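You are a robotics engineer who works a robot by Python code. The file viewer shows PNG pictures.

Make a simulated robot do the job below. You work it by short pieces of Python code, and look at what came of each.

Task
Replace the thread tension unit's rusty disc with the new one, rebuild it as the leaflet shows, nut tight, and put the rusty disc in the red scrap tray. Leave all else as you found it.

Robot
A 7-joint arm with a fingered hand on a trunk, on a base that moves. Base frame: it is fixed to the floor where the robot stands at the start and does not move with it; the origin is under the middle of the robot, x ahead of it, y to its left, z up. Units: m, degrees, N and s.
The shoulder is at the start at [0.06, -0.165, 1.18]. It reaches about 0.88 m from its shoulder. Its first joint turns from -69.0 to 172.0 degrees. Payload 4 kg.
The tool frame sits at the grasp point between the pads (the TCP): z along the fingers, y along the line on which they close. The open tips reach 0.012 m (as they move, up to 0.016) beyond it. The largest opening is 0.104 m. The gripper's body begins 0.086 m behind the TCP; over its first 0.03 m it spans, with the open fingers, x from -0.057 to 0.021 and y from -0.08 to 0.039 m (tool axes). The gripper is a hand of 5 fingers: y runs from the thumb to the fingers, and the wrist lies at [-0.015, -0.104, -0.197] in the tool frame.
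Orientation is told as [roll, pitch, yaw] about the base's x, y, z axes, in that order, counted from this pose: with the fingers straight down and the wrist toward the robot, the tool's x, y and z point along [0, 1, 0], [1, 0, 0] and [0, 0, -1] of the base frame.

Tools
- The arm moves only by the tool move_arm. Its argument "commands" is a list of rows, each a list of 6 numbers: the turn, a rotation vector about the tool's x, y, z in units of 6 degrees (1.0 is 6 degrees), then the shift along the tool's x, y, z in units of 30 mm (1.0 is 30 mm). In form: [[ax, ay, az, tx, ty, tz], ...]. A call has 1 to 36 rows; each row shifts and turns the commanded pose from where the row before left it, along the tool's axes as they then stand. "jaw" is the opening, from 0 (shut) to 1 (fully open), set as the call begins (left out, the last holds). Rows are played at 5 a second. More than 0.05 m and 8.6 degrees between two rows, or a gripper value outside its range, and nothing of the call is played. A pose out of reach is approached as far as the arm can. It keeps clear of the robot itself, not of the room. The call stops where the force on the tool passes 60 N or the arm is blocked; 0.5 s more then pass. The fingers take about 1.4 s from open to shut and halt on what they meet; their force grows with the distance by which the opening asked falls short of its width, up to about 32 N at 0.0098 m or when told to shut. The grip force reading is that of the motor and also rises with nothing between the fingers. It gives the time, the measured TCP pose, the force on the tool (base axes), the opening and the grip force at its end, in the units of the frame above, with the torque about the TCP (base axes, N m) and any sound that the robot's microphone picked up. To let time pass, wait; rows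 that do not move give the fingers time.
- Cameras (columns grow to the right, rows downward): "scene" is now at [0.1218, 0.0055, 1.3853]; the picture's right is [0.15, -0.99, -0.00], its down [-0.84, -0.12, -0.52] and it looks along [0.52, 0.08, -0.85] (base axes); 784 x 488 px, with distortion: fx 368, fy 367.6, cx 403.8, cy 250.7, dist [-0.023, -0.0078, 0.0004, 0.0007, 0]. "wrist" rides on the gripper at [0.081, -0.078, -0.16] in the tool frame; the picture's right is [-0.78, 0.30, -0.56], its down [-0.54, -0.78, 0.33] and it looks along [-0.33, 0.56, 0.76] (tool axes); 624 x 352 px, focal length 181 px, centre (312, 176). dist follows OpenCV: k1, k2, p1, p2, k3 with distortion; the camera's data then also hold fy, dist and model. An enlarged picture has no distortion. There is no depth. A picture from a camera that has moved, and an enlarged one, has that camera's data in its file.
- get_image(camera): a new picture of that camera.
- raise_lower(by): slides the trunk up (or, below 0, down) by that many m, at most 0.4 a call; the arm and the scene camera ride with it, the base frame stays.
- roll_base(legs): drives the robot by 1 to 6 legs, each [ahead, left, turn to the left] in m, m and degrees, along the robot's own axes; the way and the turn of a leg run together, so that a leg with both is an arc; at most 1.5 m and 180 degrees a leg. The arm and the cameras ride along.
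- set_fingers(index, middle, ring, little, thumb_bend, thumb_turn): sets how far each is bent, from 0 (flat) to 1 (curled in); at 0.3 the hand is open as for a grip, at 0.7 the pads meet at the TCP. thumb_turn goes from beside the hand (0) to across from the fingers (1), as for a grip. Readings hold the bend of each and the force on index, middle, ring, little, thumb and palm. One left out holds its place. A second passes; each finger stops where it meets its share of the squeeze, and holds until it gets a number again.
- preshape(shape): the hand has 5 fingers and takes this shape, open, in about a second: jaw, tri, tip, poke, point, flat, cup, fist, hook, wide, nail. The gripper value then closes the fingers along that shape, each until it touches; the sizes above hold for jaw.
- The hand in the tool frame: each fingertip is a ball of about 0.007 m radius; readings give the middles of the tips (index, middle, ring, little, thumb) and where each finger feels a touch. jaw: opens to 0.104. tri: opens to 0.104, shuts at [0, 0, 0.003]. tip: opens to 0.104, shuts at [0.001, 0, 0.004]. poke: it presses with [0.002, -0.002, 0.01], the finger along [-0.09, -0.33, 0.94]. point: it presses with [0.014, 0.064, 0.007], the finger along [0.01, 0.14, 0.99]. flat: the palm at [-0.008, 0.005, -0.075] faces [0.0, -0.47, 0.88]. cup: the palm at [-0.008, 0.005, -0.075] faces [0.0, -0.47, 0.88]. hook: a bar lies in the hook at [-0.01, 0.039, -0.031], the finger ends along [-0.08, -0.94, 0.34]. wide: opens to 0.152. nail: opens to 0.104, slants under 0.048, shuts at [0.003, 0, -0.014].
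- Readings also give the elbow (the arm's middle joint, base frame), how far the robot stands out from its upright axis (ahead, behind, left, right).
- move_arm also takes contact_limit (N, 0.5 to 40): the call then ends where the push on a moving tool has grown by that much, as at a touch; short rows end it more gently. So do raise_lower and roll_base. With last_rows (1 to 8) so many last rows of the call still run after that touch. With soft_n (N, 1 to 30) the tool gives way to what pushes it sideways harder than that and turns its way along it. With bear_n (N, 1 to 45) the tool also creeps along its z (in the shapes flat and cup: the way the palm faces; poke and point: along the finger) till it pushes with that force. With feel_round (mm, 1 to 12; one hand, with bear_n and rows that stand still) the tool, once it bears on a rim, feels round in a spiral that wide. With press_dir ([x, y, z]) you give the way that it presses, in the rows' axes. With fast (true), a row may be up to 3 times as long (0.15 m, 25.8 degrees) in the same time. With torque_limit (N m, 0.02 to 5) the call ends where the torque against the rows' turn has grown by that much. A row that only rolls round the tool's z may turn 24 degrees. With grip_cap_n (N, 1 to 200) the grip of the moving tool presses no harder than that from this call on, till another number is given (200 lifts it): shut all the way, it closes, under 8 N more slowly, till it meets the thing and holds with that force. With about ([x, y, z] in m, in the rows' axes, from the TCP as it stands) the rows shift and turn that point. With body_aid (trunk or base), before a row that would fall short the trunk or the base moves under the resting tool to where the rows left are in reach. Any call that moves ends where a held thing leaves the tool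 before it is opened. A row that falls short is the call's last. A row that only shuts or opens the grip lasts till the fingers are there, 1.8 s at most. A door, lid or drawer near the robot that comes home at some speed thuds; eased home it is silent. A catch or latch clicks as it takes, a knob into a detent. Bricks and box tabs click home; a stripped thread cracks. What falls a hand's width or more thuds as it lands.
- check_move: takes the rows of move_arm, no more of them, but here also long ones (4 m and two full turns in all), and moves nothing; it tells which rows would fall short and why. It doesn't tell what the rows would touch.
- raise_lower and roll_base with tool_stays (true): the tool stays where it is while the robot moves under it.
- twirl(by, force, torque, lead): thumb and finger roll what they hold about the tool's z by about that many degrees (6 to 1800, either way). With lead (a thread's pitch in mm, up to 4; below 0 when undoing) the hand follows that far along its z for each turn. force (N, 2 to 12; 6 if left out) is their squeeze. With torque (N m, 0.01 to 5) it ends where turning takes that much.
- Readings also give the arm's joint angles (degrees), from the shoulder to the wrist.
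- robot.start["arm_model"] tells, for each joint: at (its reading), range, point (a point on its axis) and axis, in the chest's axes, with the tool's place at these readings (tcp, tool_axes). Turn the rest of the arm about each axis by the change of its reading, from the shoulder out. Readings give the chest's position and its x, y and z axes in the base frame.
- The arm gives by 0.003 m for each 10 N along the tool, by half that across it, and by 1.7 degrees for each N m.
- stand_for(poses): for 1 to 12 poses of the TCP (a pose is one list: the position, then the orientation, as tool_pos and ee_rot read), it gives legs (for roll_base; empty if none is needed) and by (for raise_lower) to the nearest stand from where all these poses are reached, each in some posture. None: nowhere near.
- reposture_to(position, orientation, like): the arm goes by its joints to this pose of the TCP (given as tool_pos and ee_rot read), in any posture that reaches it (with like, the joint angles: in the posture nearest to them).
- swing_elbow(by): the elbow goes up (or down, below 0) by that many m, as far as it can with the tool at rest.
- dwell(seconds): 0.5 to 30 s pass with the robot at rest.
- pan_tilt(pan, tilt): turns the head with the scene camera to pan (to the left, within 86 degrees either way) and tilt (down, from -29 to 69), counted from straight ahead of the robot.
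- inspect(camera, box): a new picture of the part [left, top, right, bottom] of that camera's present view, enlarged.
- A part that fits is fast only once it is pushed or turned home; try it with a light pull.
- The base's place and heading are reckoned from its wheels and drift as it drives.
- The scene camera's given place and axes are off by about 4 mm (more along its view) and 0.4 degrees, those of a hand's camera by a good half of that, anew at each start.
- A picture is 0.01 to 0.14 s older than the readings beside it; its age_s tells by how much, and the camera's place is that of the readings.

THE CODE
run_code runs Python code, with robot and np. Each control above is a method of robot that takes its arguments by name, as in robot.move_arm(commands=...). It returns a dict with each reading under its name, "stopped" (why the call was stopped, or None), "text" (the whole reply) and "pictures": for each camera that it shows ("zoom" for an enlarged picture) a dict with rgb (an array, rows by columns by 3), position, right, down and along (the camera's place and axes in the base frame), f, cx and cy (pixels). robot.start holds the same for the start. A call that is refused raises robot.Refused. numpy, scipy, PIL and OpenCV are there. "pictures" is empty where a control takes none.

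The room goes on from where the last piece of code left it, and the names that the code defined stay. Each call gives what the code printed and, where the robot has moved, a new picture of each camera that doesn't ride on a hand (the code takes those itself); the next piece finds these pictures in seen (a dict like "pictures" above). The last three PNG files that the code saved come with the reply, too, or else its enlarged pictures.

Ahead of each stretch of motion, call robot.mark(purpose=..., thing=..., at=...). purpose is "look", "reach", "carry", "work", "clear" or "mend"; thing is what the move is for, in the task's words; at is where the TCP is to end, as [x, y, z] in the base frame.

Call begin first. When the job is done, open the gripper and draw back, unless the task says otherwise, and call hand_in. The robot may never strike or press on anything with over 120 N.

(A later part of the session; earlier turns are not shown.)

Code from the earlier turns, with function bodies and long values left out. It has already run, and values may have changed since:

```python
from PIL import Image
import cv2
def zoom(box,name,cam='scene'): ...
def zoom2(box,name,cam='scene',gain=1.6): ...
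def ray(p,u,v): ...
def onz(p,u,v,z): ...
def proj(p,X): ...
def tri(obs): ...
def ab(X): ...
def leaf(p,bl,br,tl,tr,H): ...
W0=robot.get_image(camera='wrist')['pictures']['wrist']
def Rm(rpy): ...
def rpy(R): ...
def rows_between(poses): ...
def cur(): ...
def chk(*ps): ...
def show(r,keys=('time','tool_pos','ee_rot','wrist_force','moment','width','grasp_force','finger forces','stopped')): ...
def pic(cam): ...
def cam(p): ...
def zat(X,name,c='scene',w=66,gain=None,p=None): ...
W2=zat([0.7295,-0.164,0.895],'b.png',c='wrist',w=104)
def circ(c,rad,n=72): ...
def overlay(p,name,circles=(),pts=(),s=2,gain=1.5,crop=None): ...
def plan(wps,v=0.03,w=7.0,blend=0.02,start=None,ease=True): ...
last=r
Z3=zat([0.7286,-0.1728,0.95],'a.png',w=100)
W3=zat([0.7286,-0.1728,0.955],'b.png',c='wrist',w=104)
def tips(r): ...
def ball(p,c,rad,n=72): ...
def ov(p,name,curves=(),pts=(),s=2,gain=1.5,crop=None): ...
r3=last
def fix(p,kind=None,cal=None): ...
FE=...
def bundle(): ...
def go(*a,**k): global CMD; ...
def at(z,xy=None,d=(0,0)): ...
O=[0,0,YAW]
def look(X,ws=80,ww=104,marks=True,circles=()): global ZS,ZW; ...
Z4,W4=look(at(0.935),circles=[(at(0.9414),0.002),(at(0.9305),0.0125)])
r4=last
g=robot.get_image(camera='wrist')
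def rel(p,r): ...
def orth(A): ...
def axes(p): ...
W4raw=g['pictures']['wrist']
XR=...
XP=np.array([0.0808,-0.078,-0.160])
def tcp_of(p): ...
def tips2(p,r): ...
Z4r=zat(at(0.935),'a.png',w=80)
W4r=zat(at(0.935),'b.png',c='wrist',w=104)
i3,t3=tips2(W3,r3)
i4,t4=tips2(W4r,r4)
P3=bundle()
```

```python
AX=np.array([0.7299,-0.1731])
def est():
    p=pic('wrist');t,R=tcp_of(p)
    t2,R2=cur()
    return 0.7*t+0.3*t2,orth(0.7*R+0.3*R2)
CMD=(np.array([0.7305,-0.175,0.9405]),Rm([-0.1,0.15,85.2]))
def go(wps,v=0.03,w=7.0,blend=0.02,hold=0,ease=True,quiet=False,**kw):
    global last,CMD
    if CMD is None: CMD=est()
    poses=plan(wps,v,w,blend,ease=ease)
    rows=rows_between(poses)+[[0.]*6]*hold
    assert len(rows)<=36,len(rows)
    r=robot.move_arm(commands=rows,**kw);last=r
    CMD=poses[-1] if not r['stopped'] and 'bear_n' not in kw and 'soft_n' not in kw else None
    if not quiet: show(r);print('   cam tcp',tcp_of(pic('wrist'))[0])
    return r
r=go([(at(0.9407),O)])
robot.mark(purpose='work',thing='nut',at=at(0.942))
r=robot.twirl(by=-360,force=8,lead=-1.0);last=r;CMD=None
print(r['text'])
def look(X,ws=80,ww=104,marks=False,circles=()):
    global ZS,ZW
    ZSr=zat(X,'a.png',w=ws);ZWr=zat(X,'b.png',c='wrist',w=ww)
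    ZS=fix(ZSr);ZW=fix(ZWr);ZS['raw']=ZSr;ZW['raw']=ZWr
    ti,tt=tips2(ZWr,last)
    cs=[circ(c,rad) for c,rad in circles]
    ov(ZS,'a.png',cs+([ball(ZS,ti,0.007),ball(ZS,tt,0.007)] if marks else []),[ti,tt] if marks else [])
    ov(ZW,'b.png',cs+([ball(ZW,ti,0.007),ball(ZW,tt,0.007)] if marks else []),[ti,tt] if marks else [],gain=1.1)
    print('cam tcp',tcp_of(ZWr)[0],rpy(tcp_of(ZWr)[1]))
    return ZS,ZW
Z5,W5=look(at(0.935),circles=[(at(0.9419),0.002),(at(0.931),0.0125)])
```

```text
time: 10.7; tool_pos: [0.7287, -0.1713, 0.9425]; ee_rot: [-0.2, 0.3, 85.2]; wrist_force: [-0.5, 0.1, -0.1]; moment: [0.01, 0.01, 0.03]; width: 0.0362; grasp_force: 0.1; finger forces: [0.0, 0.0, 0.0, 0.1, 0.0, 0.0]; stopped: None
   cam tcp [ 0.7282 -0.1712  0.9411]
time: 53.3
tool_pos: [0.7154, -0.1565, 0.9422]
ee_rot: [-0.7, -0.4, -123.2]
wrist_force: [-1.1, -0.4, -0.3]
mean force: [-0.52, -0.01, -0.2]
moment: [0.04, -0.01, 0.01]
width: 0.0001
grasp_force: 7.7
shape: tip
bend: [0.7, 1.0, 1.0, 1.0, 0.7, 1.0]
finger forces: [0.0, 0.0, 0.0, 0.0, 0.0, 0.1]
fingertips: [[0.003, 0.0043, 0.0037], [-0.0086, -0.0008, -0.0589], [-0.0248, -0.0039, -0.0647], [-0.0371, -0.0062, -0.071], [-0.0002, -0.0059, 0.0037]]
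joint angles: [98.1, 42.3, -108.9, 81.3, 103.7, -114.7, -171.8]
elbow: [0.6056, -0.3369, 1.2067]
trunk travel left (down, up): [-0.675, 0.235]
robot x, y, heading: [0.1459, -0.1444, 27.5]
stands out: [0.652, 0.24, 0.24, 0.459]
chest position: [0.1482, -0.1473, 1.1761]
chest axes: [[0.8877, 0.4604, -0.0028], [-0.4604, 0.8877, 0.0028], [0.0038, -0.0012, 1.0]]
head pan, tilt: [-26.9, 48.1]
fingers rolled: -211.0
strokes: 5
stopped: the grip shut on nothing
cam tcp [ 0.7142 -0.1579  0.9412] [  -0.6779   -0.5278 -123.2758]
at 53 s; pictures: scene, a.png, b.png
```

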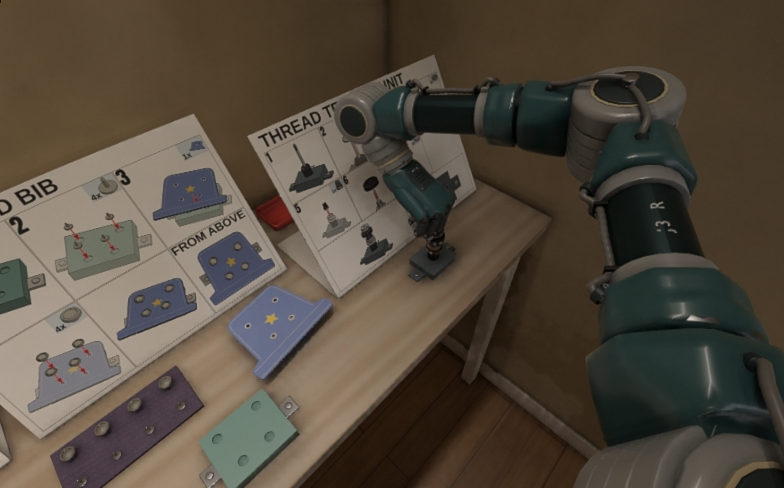

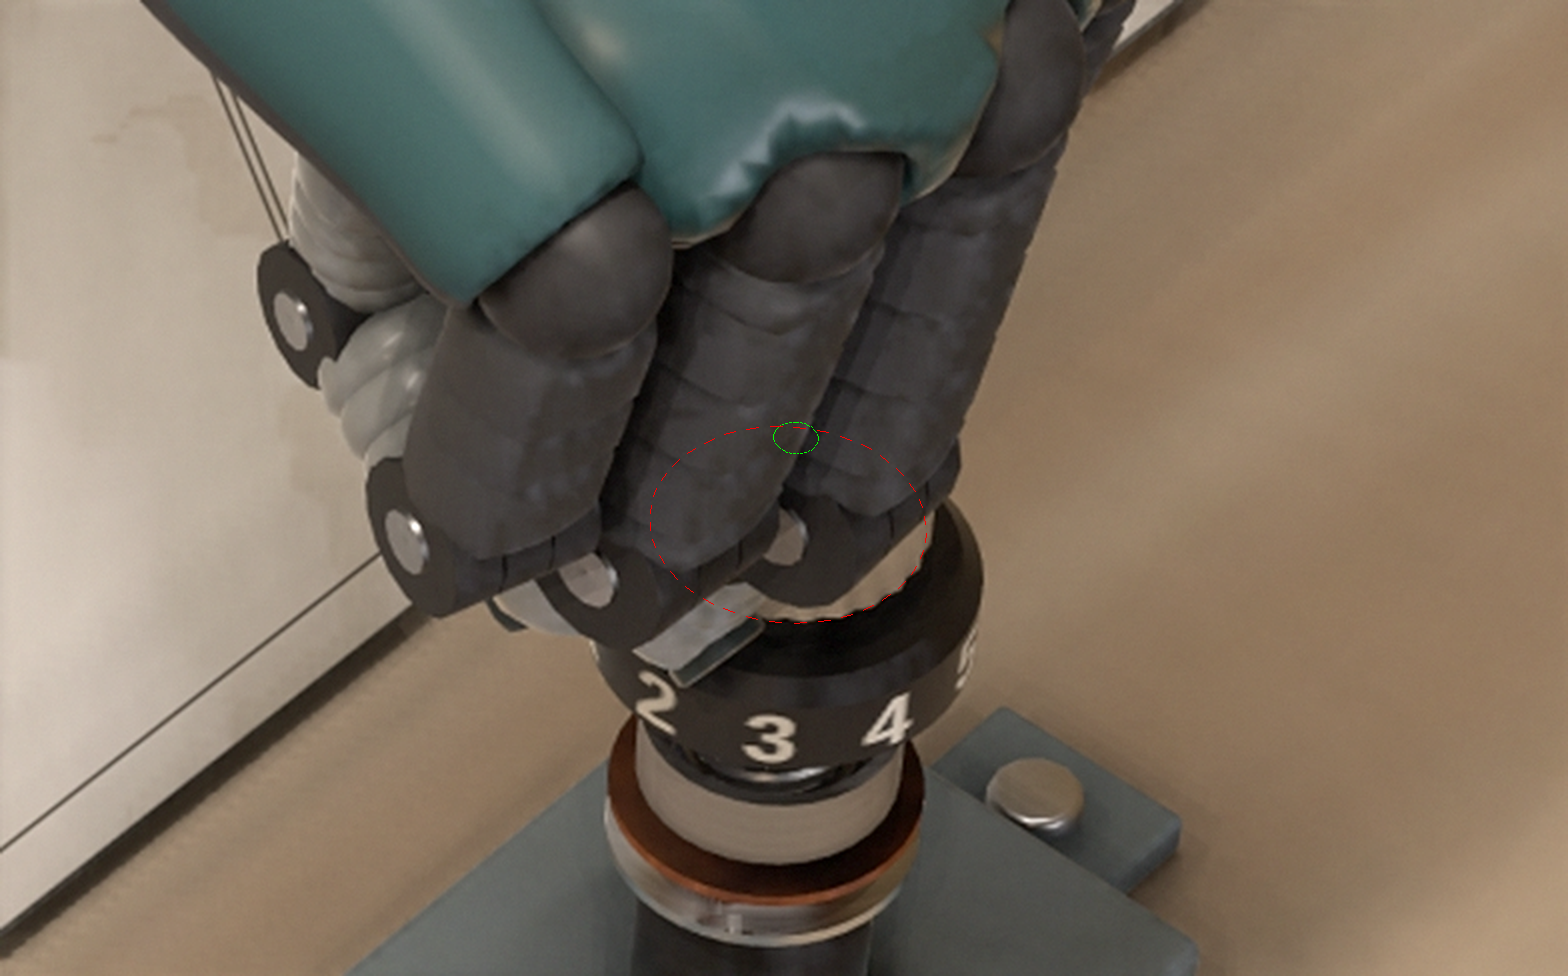

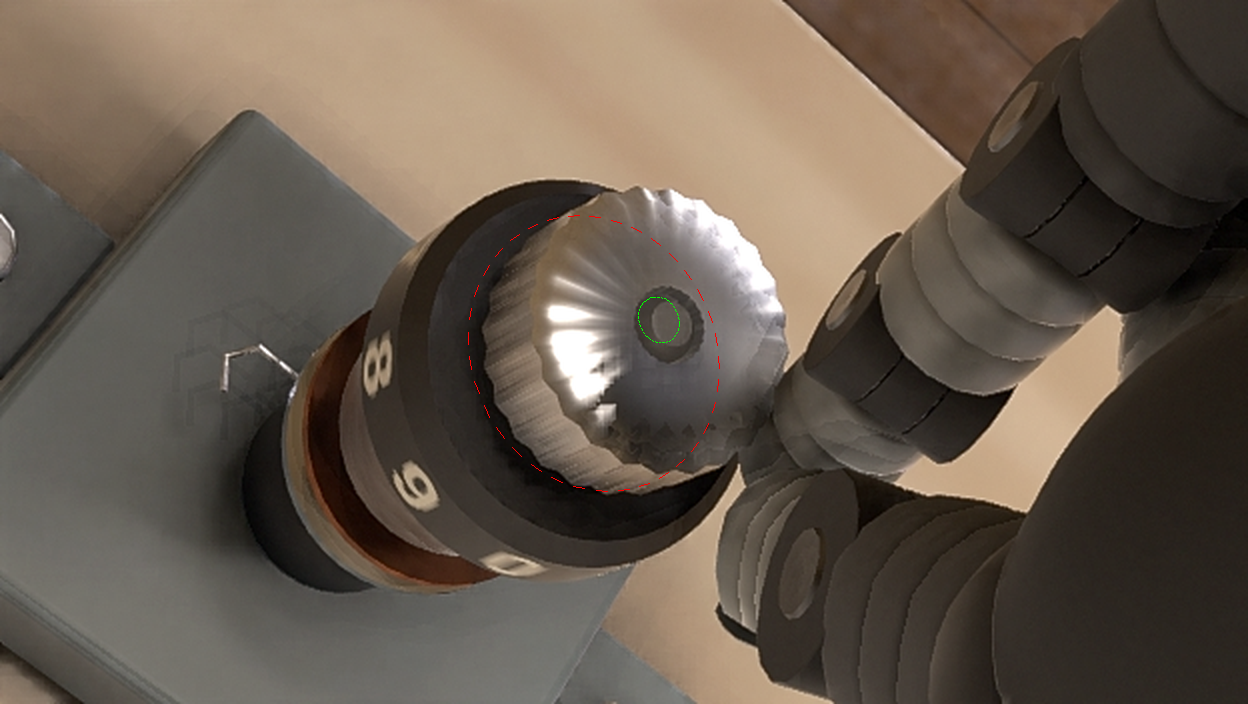

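```python
robot.mark(purpose='mend',thing='nut',at=at(0.958))
p0,Rc=est()
CMD=(p0,Rc)
wps=[([p0[0],p0[1],0.960],Rc),(at(0.962),[0,0,170]),(at(0.962),[0,0,100]),(at(0.958),[0,0,60])]
poses=plan(wps,v=0.012,w=8.0,blend=0.006)
print(len(poses),robot.check_move(commands=rows_between(poses))['text'])
```

```text
27 every row is in reach
fingertips at the last pose, as now bent (base frame): [[0.731, -0.168, 0.955], [0.737, -0.178, 1.018], [0.75, -0.188, 1.024], [0.76, -0.196, 1.03], [0.728, -0.177, 0.956]]
at 53 s; pictures: scene
```

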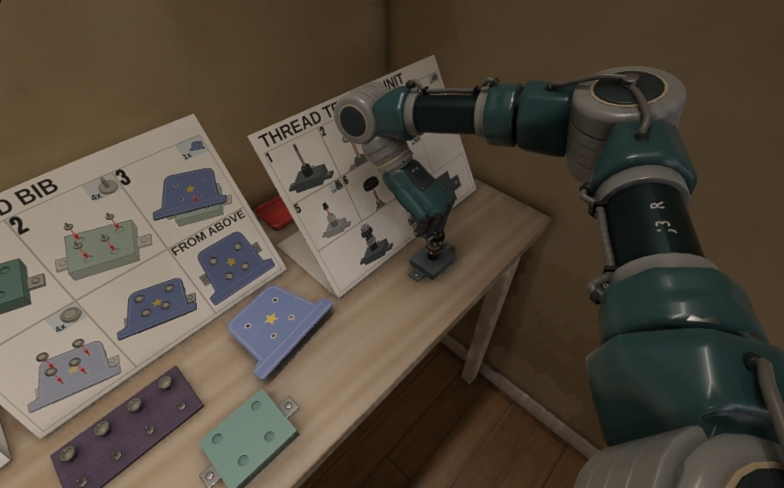

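```python
r=go([([p0[0],p0[1],0.962],Rc)],v=0.011,contact_limit=8,jaw=0.038/0.104)
if not r['stopped'] and np.linalg.norm(np.array(r['tool_pos'])-[p0[0],p0[1],0.962])<0.005:
    r=go([(at(0.963),[0,0,170]),(at(0.962),[0,0,100]),(at(0.958),[0,0,60])],v=0.012,w=8.0)
    print(r['joint angles'],r['elbow'],r.get("joints allow a turn about the tool's z of"))
    Z6,W6=look(at(0.94),marks=True,circles=[(at(0.9419),0.002),(at(0.931),0.0125)]);r6=last
```

```text
time: 54.8; tool_pos: [0.7137, -0.1563, 0.9628]; ee_rot: [-0.7, -0.4, -123.2]; wrist_force: [0.7, 0.7, -0.7]; moment: [-0.04, 0.03, -0.01]; width: 0.0394; grasp_force: 0.1; finger forces: [0.0, 0.0, 0.1, 0.1, 0.1, 0.0]; stopped: None
   cam tcp [ 0.7141 -0.157   0.9619]
time: 59.9; tool_pos: [0.7301, -0.1731, 0.958]; ee_rot: [-0.1, -0.2, 59.9]; wrist_force: [0.9, -0.3, -0.6]; moment: [-0.02, 0.06, 0.0]; width: 0.0394; grasp_force: 0.2; finger forces: [0.0, 0.0, 0.1, 0.0, 0.0, 0.1]; stopped: None
   cam tcp [ 0.7298 -0.1737  0.9569]
[113.1, 79.1, -119.1, 109.5, 94.2, -45.5, -4.5] [0.4961, -0.5214, 1.1985] [170.0, -170.0]
cam tcp [ 0.7298 -0.1737  0.9569] [-0.1861  0.0063 59.8137]
at 60 s; pictures: scene, a.png, b.png
```

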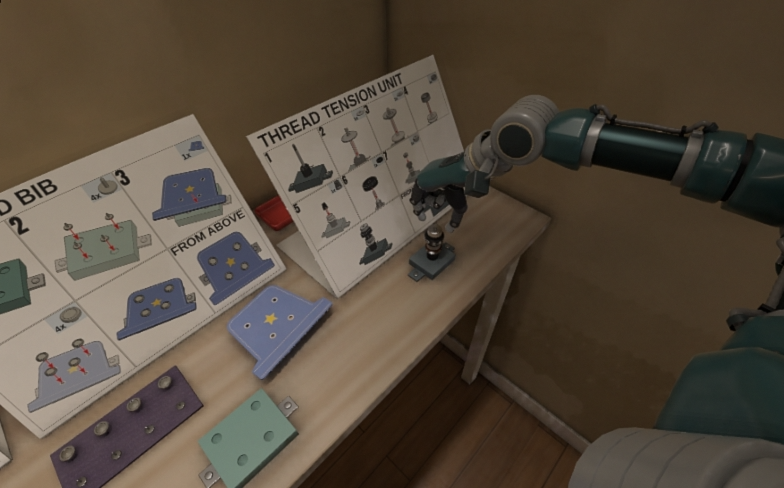

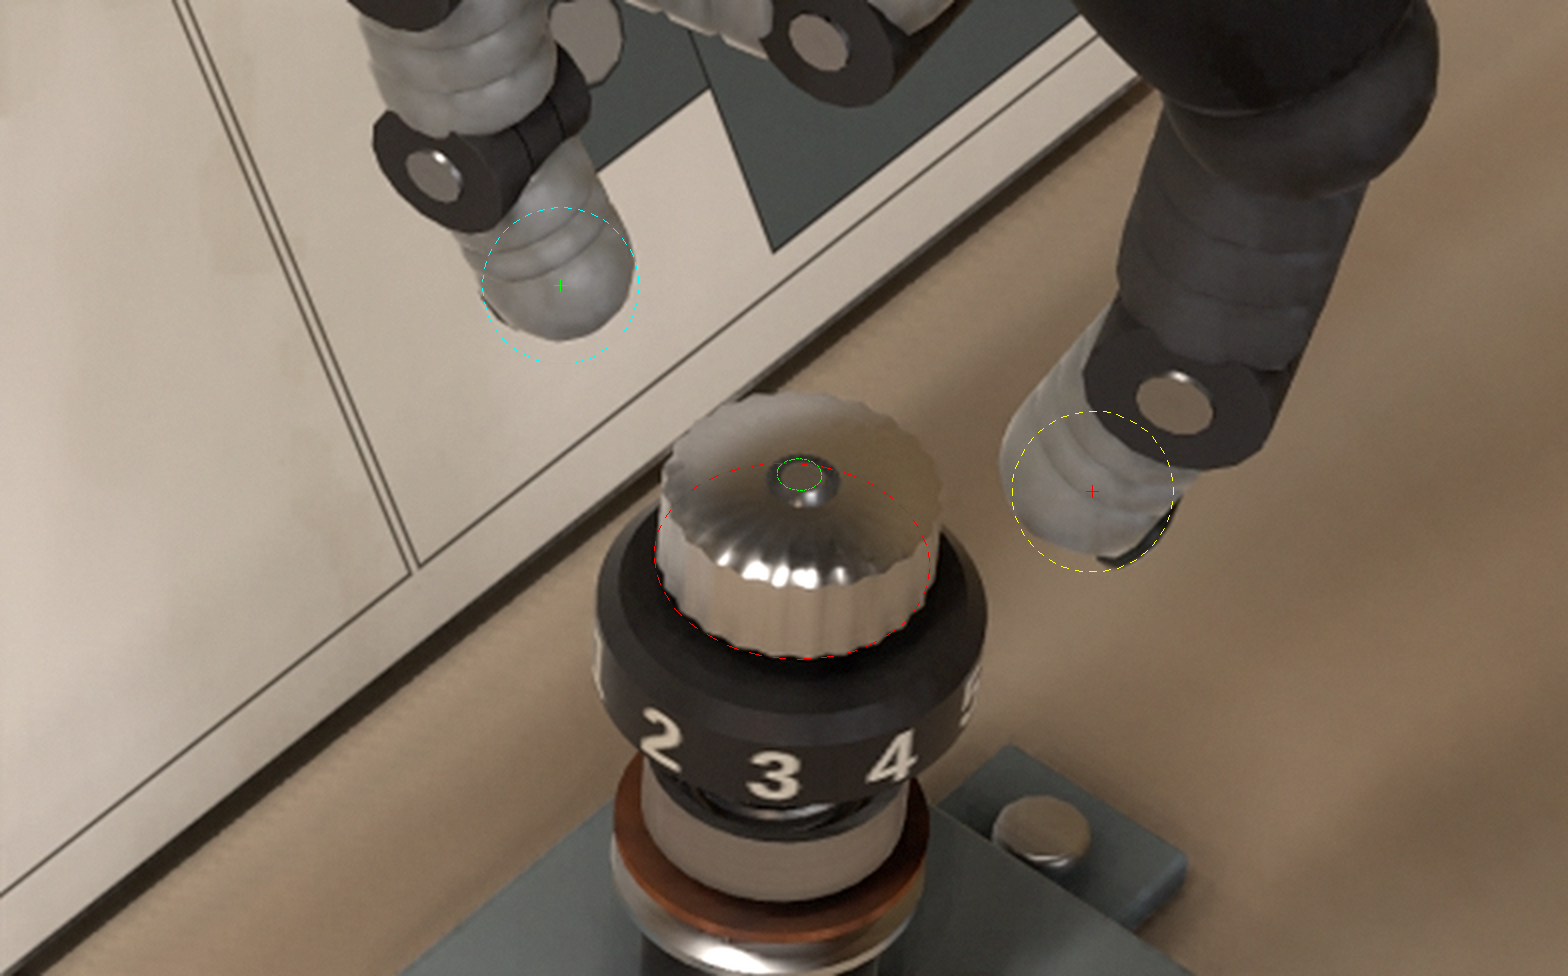

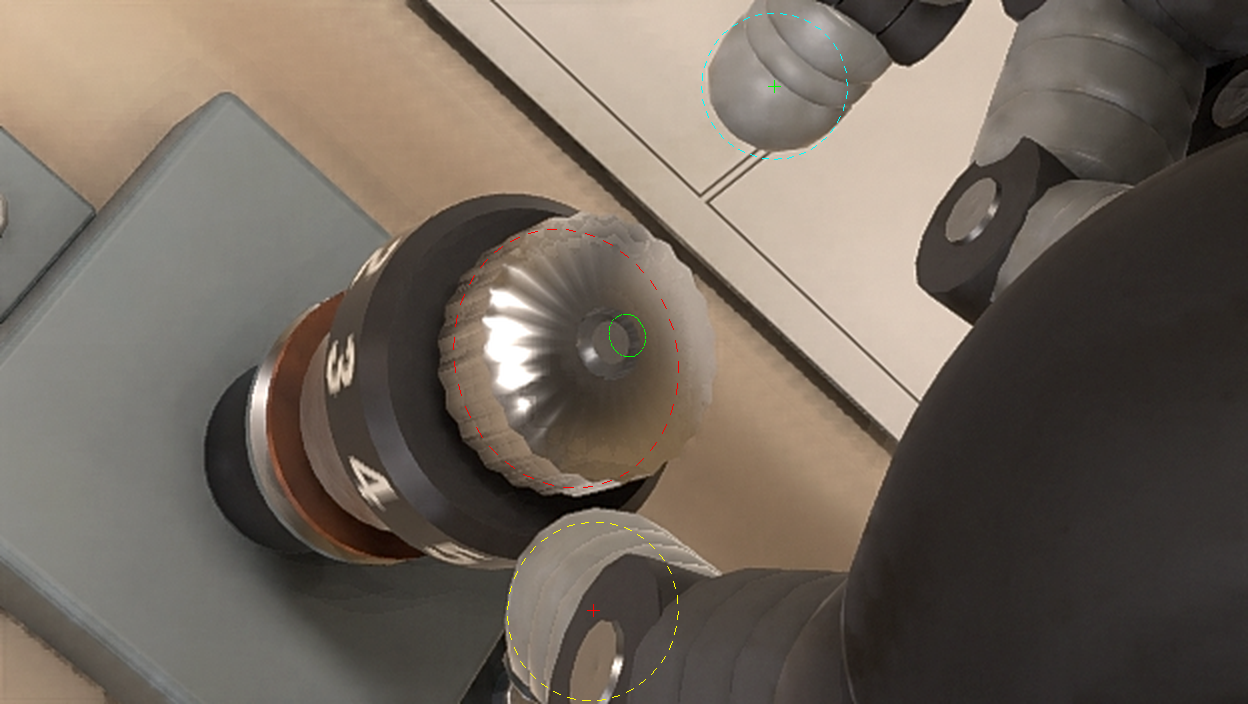

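```python
def crop(p,c,hw=90,hh=110,s=4,gain=1.6):
    im=np.clip(255*(p['rgb']/255.*gain)**0.85,0,255).astype(np.uint8)
    M=np.array([[s,0,hw*s-c[0]*s],[0,s,hh*s-c[1]*s]],float)
    return cv2.warpAffine(im,M,(2*hw*s,2*hh*s),flags=cv2.INTER_CUBIC)
A=crop(Z4r,(409.5,217.5+30));B=crop(Z6,(400,238+30))
im=np.hstack([A,B]).copy()
for y in range(0,im.shape[0],80): im[y,::6]=[0,255,0]
Image.fromarray(im).save('a.png')
print(Z4r['f'],Z6['f'],Z4r['position'],Z6['raw']['position'])
```

```text
3588.6 3582.2 [ 0.2729 -0.1251  1.3985] [ 0.2727 -0.1254  1.394 ]
at 60 s; pictures: a.png
```

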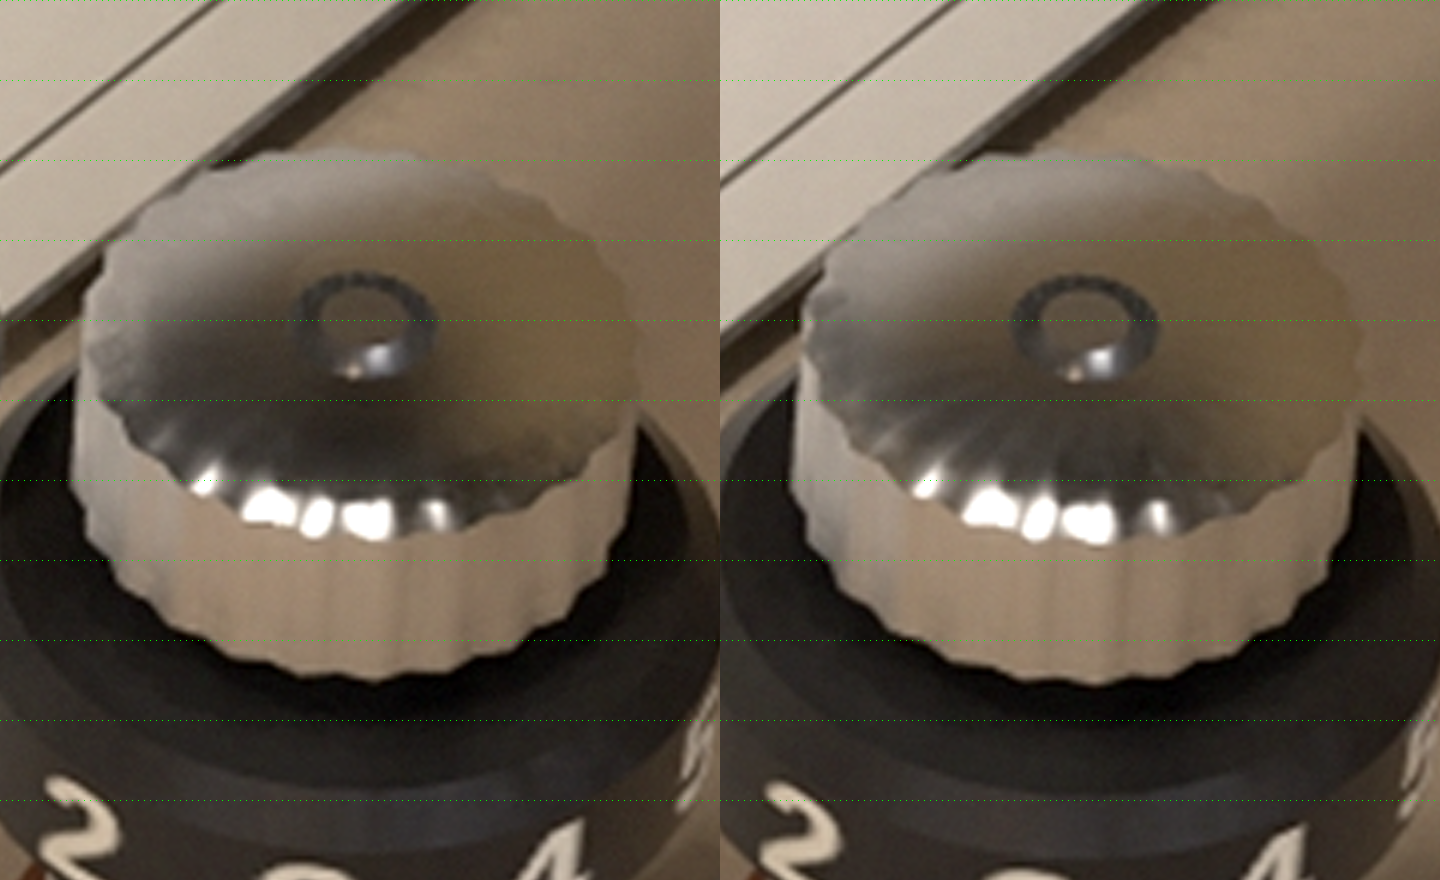

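```python
robot.mark(purpose='reach',thing='nut',at=at(0.940))
r=robot.preshape(shape='tri');last=r
print(r['fingertips'])
r=go([(at(0.9395,d=(-0.001,-0.0005)),[0,0,60])],v=0.005,jaw=0.04/0.104,hold=1)
print(r['fingertips'])
Z7,W7=look(at(0.935),circles=[(at(0.9419),0.002),(at(0.931),0.0125)],marks=True);r7=last
```

```text
[[0.0077, 0.0574, 0.0029], [-0.0096, 0.0532, 0.0045], [-0.0256, -0.0073, -0.0557], [-0.036, -0.0082, -0.0614], [0.0006, -0.0589, 0.0012]]
time: 62.8; tool_pos: [0.729, -0.1733, 0.9407]; ee_rot: [-0.3, 0.0, 60.1]; wrist_force: [0.0, 0.4, 0.2]; moment: [0.02, 0.01, -0.03]; width: 0.0385; grasp_force: 0.0; finger forces: [0.0, 0.0, 0.0, 0.0, 0.0, 0.1]; stopped: None
   cam tcp [ 0.73   -0.1743  0.9391]
[[0.0093, 0.0255, 0.0044], [-0.0086, 0.0254, 0.0041], [-0.0255, -0.0075, -0.0553], [-0.036, -0.0082, -0.0614], [0.0, -0.027, 0.0021]]
cam tcp [ 0.73   -0.1743  0.9391] [-0.1882 -0.0603 60.0329]
at 63 s; pictures: scene, a.png, b.png
```

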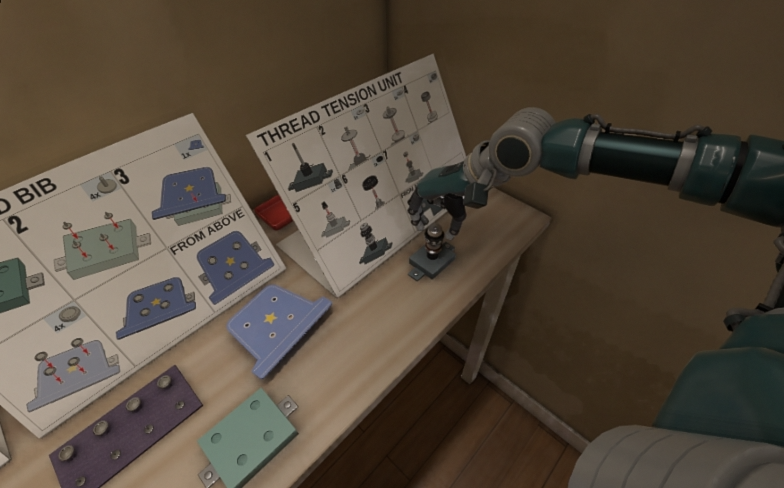

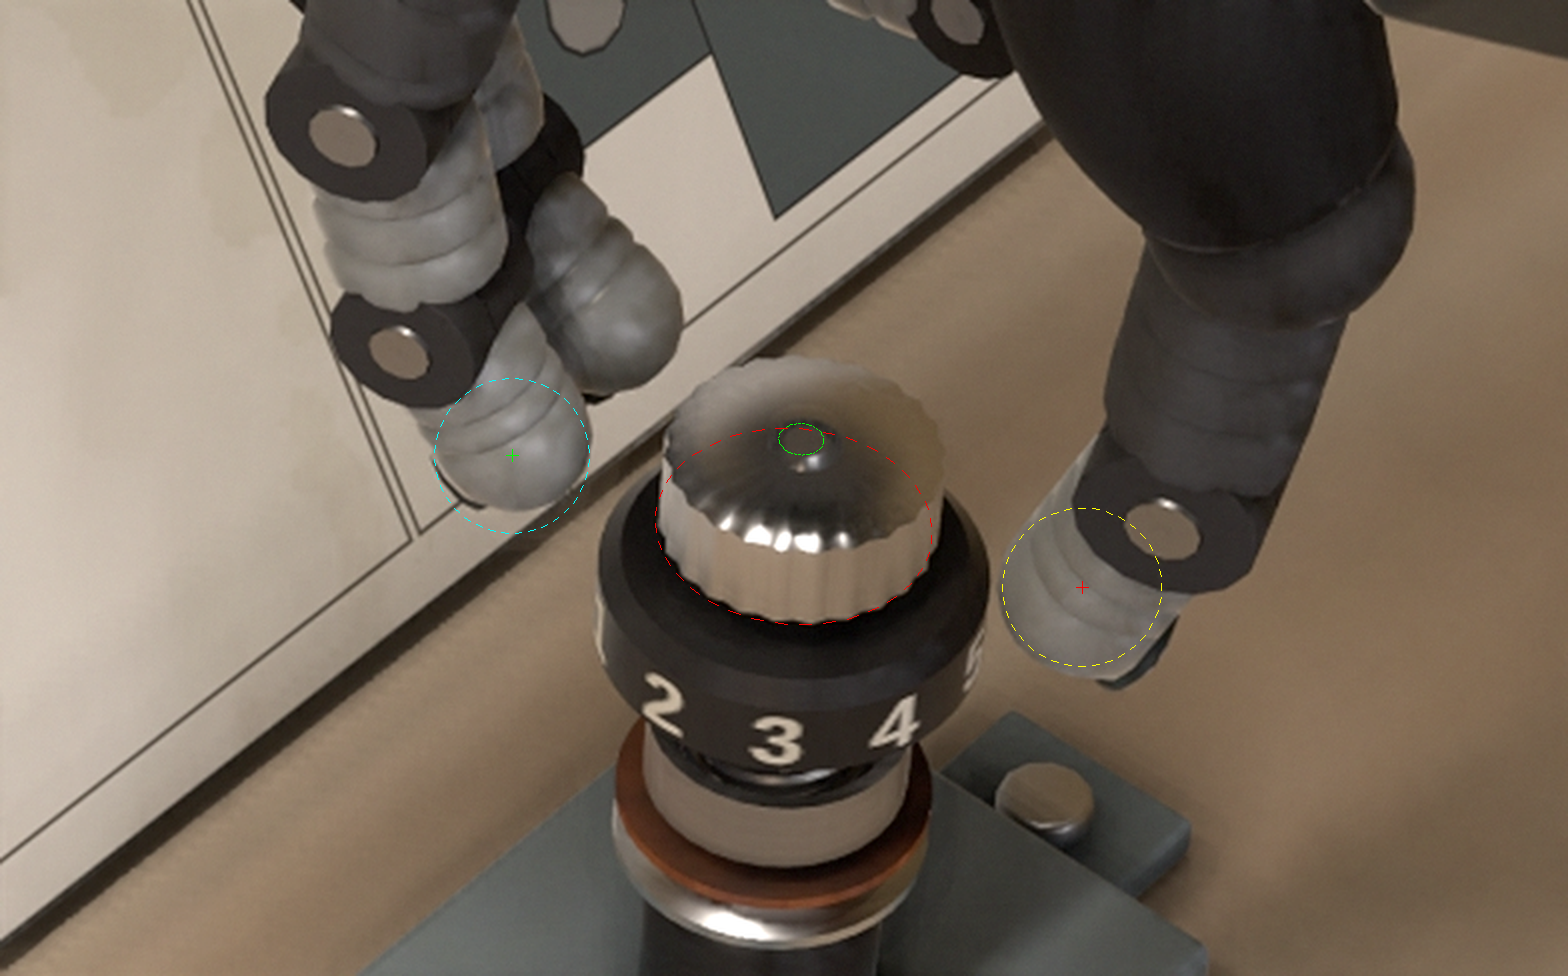

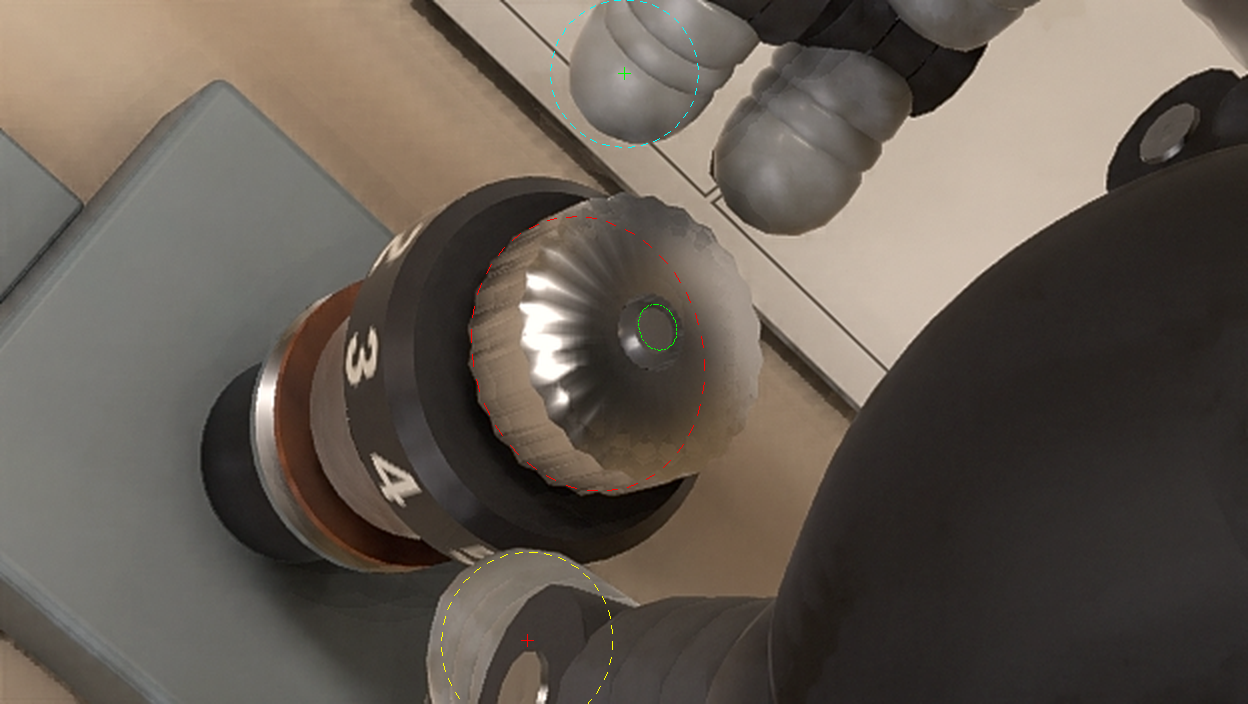

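```python
robot.mark(purpose='work',thing='nut',at=at(0.940))
r=go([(at(0.9400,d=(-0.001,0.0005)),[0,0,60])],jaw=0.0,hold=4)
print(r['text'])
Z8,W8=look(at(0.935));r8=last
```

```text
time: 64.3; tool_pos: [0.7291, -0.1728, 0.9414]; ee_rot: [-0.3, 0.0, 60.1]; wrist_force: [-0.9, -0.4, -0.4]; moment: [-0.01, 0.01, 0.06]; width: 0.0189; grasp_force: 22.4; finger forces: [4.2, 3.9, 0.0, 0.1, 8.6, 0.0]; stopped: None
   cam tcp [ 0.7289 -0.1731  0.9409]
time: 64.3
tool_pos: [0.7291, -0.1728, 0.9414]
ee_rot: [-0.3, 0.0, 60.1]
wrist_force: [-0.9, -0.4, -0.4]
mean force: [0.0, 0.12, 0.1]
moment: [-0.01, 0.01, 0.06]
width: 0.0189
grasp_force: 22.4
shape: tri
bend: [0.64, 0.65, 0.96, 0.97, 0.62, 1.0]
finger forces: [4.2, 3.9, 0.0, 0.1, 8.6, 0.0]
fingertips: [[0.0089, 0.0148, 0.0044], [-0.0091, 0.014, 0.0037], [-0.0248, -0.0072, -0.0552], [-0.0376, -0.0086, -0.0633], [0.0003, -0.0175, 0.0033]]
touch: [[0.0055, 0.0109, 0.0038], [-0.0071, 0.0104, 0.0046], -, -, [0.0011, -0.0111, 0.0027]]
joint angles: [115.8, 78.3, -125.2, 109.5, 93.9, -42.1, -4.6]
elbow: [0.4977, -0.5179, 1.2009]
joints allow a turn about the tool's z of: [160.0, -170.0]
trunk travel left (down, up): [-0.671, 0.239]
robot x, y, heading: [0.1459, -0.1444, 27.5]
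stands out: [0.562, 0.24, 0.24, 0.569]
chest position: [0.1476, -0.1485, 1.1741]
chest axes: [[0.8876, 0.4605, -0.0019], [-0.4605, 0.8876, 0.0037], [0.0034, -0.0024, 1.0]]
head pan, tilt: [-26.9, 48.1]
cam tcp [ 0.7289 -0.1731  0.9409] [-0.2564  0.0172 60.0111]
at 64 s; pictures: scene, a.png, b.png
```

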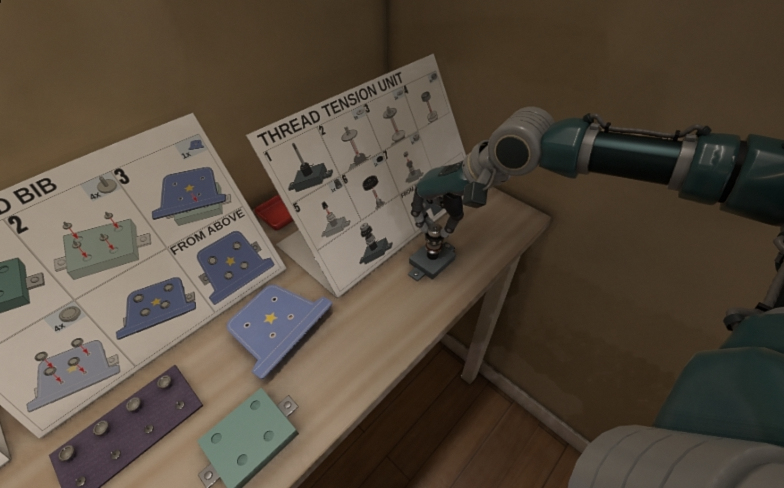

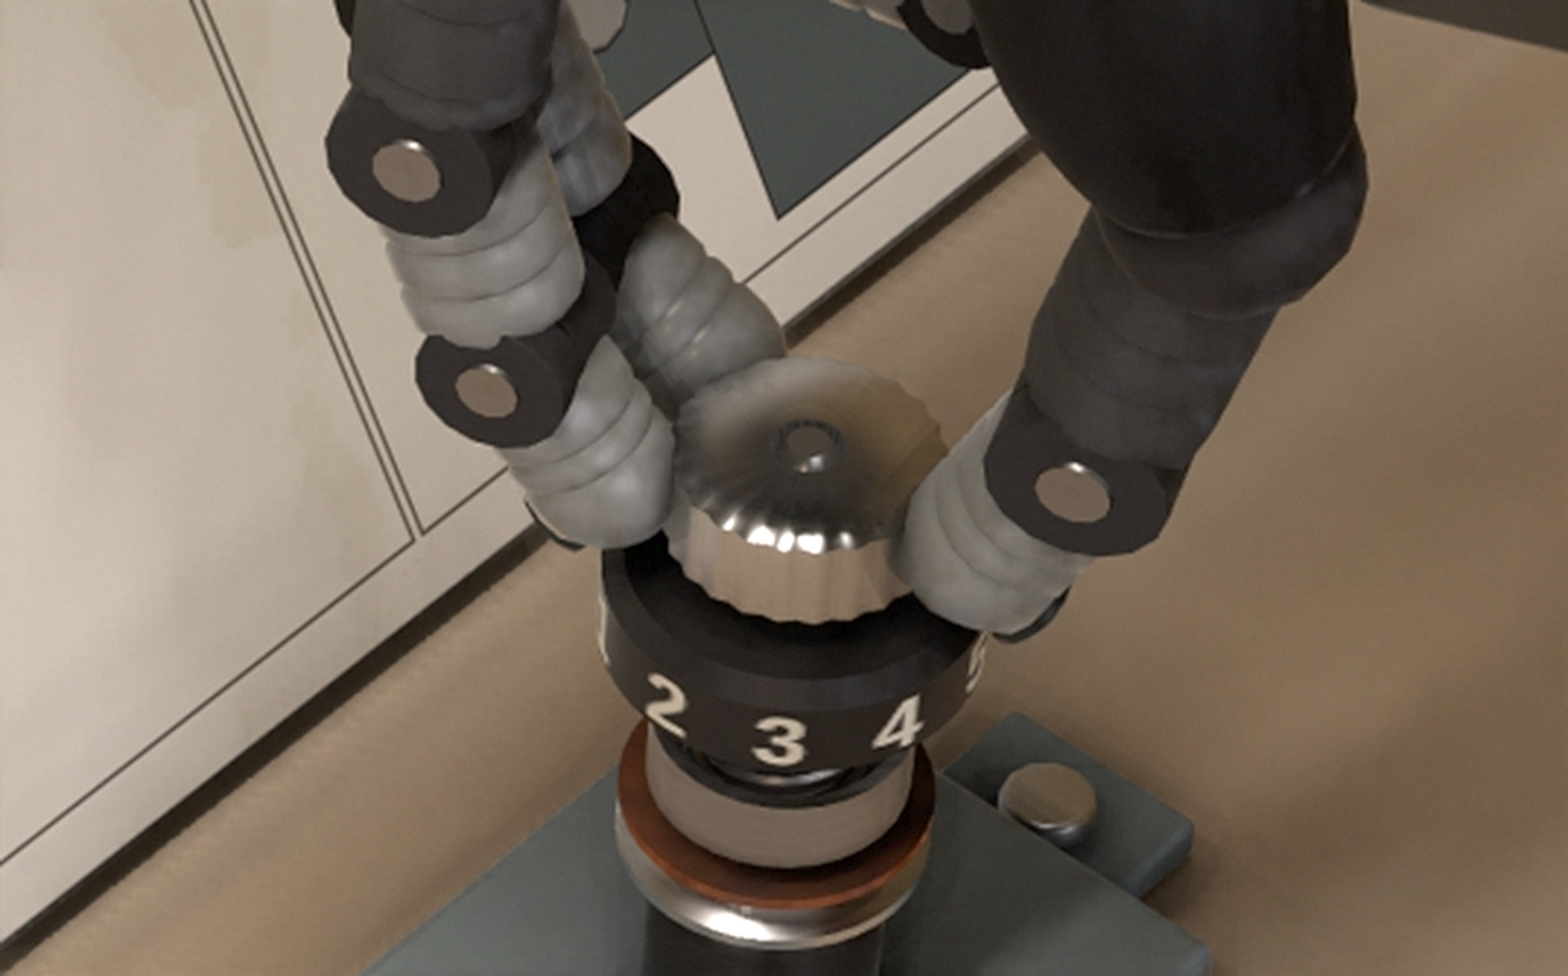

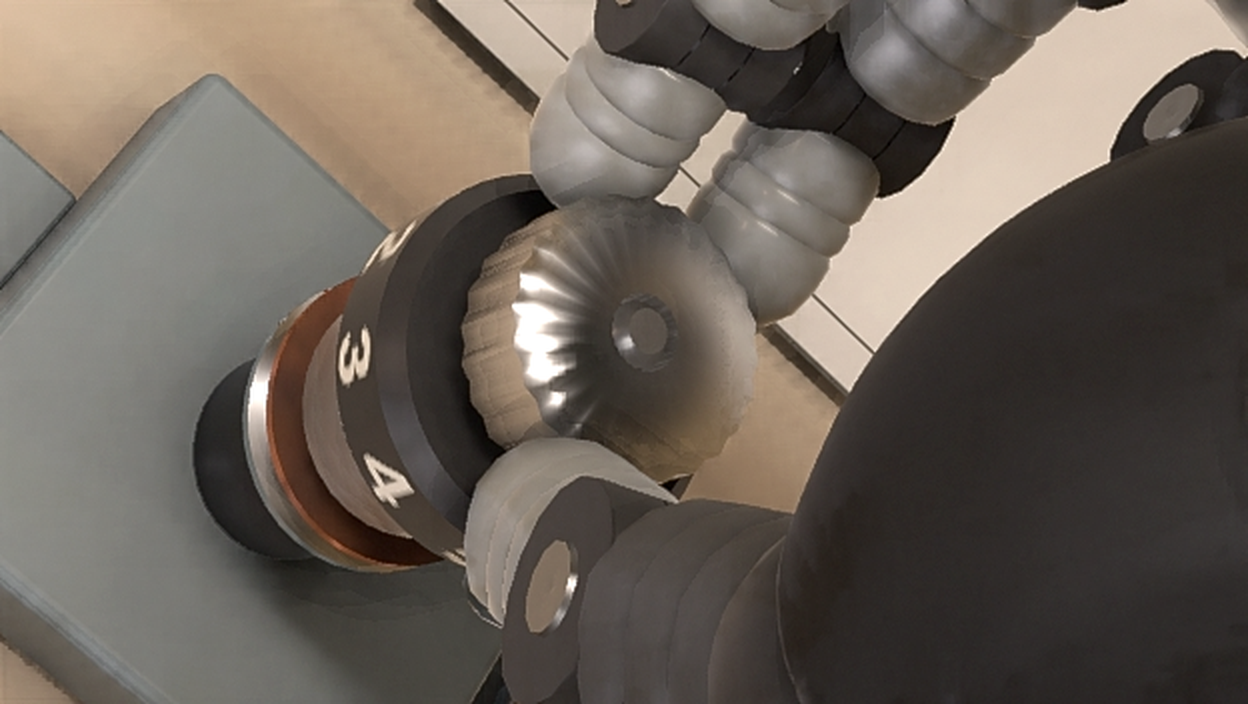

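```python
AXC=np.array([0.7289,-0.1726])
r=go([(at(0.9400,AXC),[0,0,90])],w=7,torque_limit=0.8)
print(r['text'])
Z9,W9=look(at(0.935));r9=last
```

```text
time: 66.0; tool_pos: [0.7295, -0.1729, 0.9414]; ee_rot: [-0.1, 0.2, 89.9]; wrist_force: [0.4, -1.2, -0.2]; moment: [-0.01, -0.03, -0.02]; width: 0.0133; grasp_force: 31.8; finger forces: [13.7, 16.5, 0.1, 0.0, 31.1, 0.1]; stopped: None
   cam tcp [ 0.7303 -0.1737  0.94  ]
time: 66.0
tool_pos: [0.7295, -0.1729, 0.9414]
ee_rot: [-0.1, 0.2, 89.9]
wrist_force: [0.4, -1.2, -0.2]
moment: [-0.01, -0.03, -0.02]
width: 0.0133
grasp_force: 31.8
shape: tri
bend: [0.65, 0.66, 1.0, 1.0, 0.62, 1.0]
finger forces: [13.7, 16.5, 0.1, 0.0, 31.1, 0.1]
fingertips: [[0.0106, 0.0138, 0.0032], [-0.0094, 0.0132, 0.0029], [-0.0245, -0.0046, -0.0656], [-0.0375, -0.0056, -0.0711], [0.0008, -0.0153, 0.0024]]
touch: [[0.0096, 0.0105, 0.003], [-0.0075, 0.0091, 0.0033], -, -, [0.0013, -0.0121, 0.0017]]
joint angles: [107.9, 73.5, -117.5, 96.8, 122.6, -53.3, -52.9]
elbow: [0.519, -0.4995, 1.1976]
joints allow a turn about the tool's z of: [200.0, -140.0]
trunk travel left (down, up): [-0.671, 0.239]
robot x, y, heading: [0.1459, -0.1444, 27.5]
stands out: [0.574, 0.24, 0.24, 0.559]
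chest position: [0.1484, -0.1489, 1.1733]
chest axes: [[0.8876, 0.4605, -0.0021], [-0.4605, 0.8876, 0.0042], [0.0039, -0.0028, 1.0]]
head pan, tilt: [-26.9, 48.1]
cam tcp [ 0.7303 -0.1737  0.94  ] [-0.0196  0.2307 89.7503]
at 66 s; pictures: scene, a.png, b.png
```

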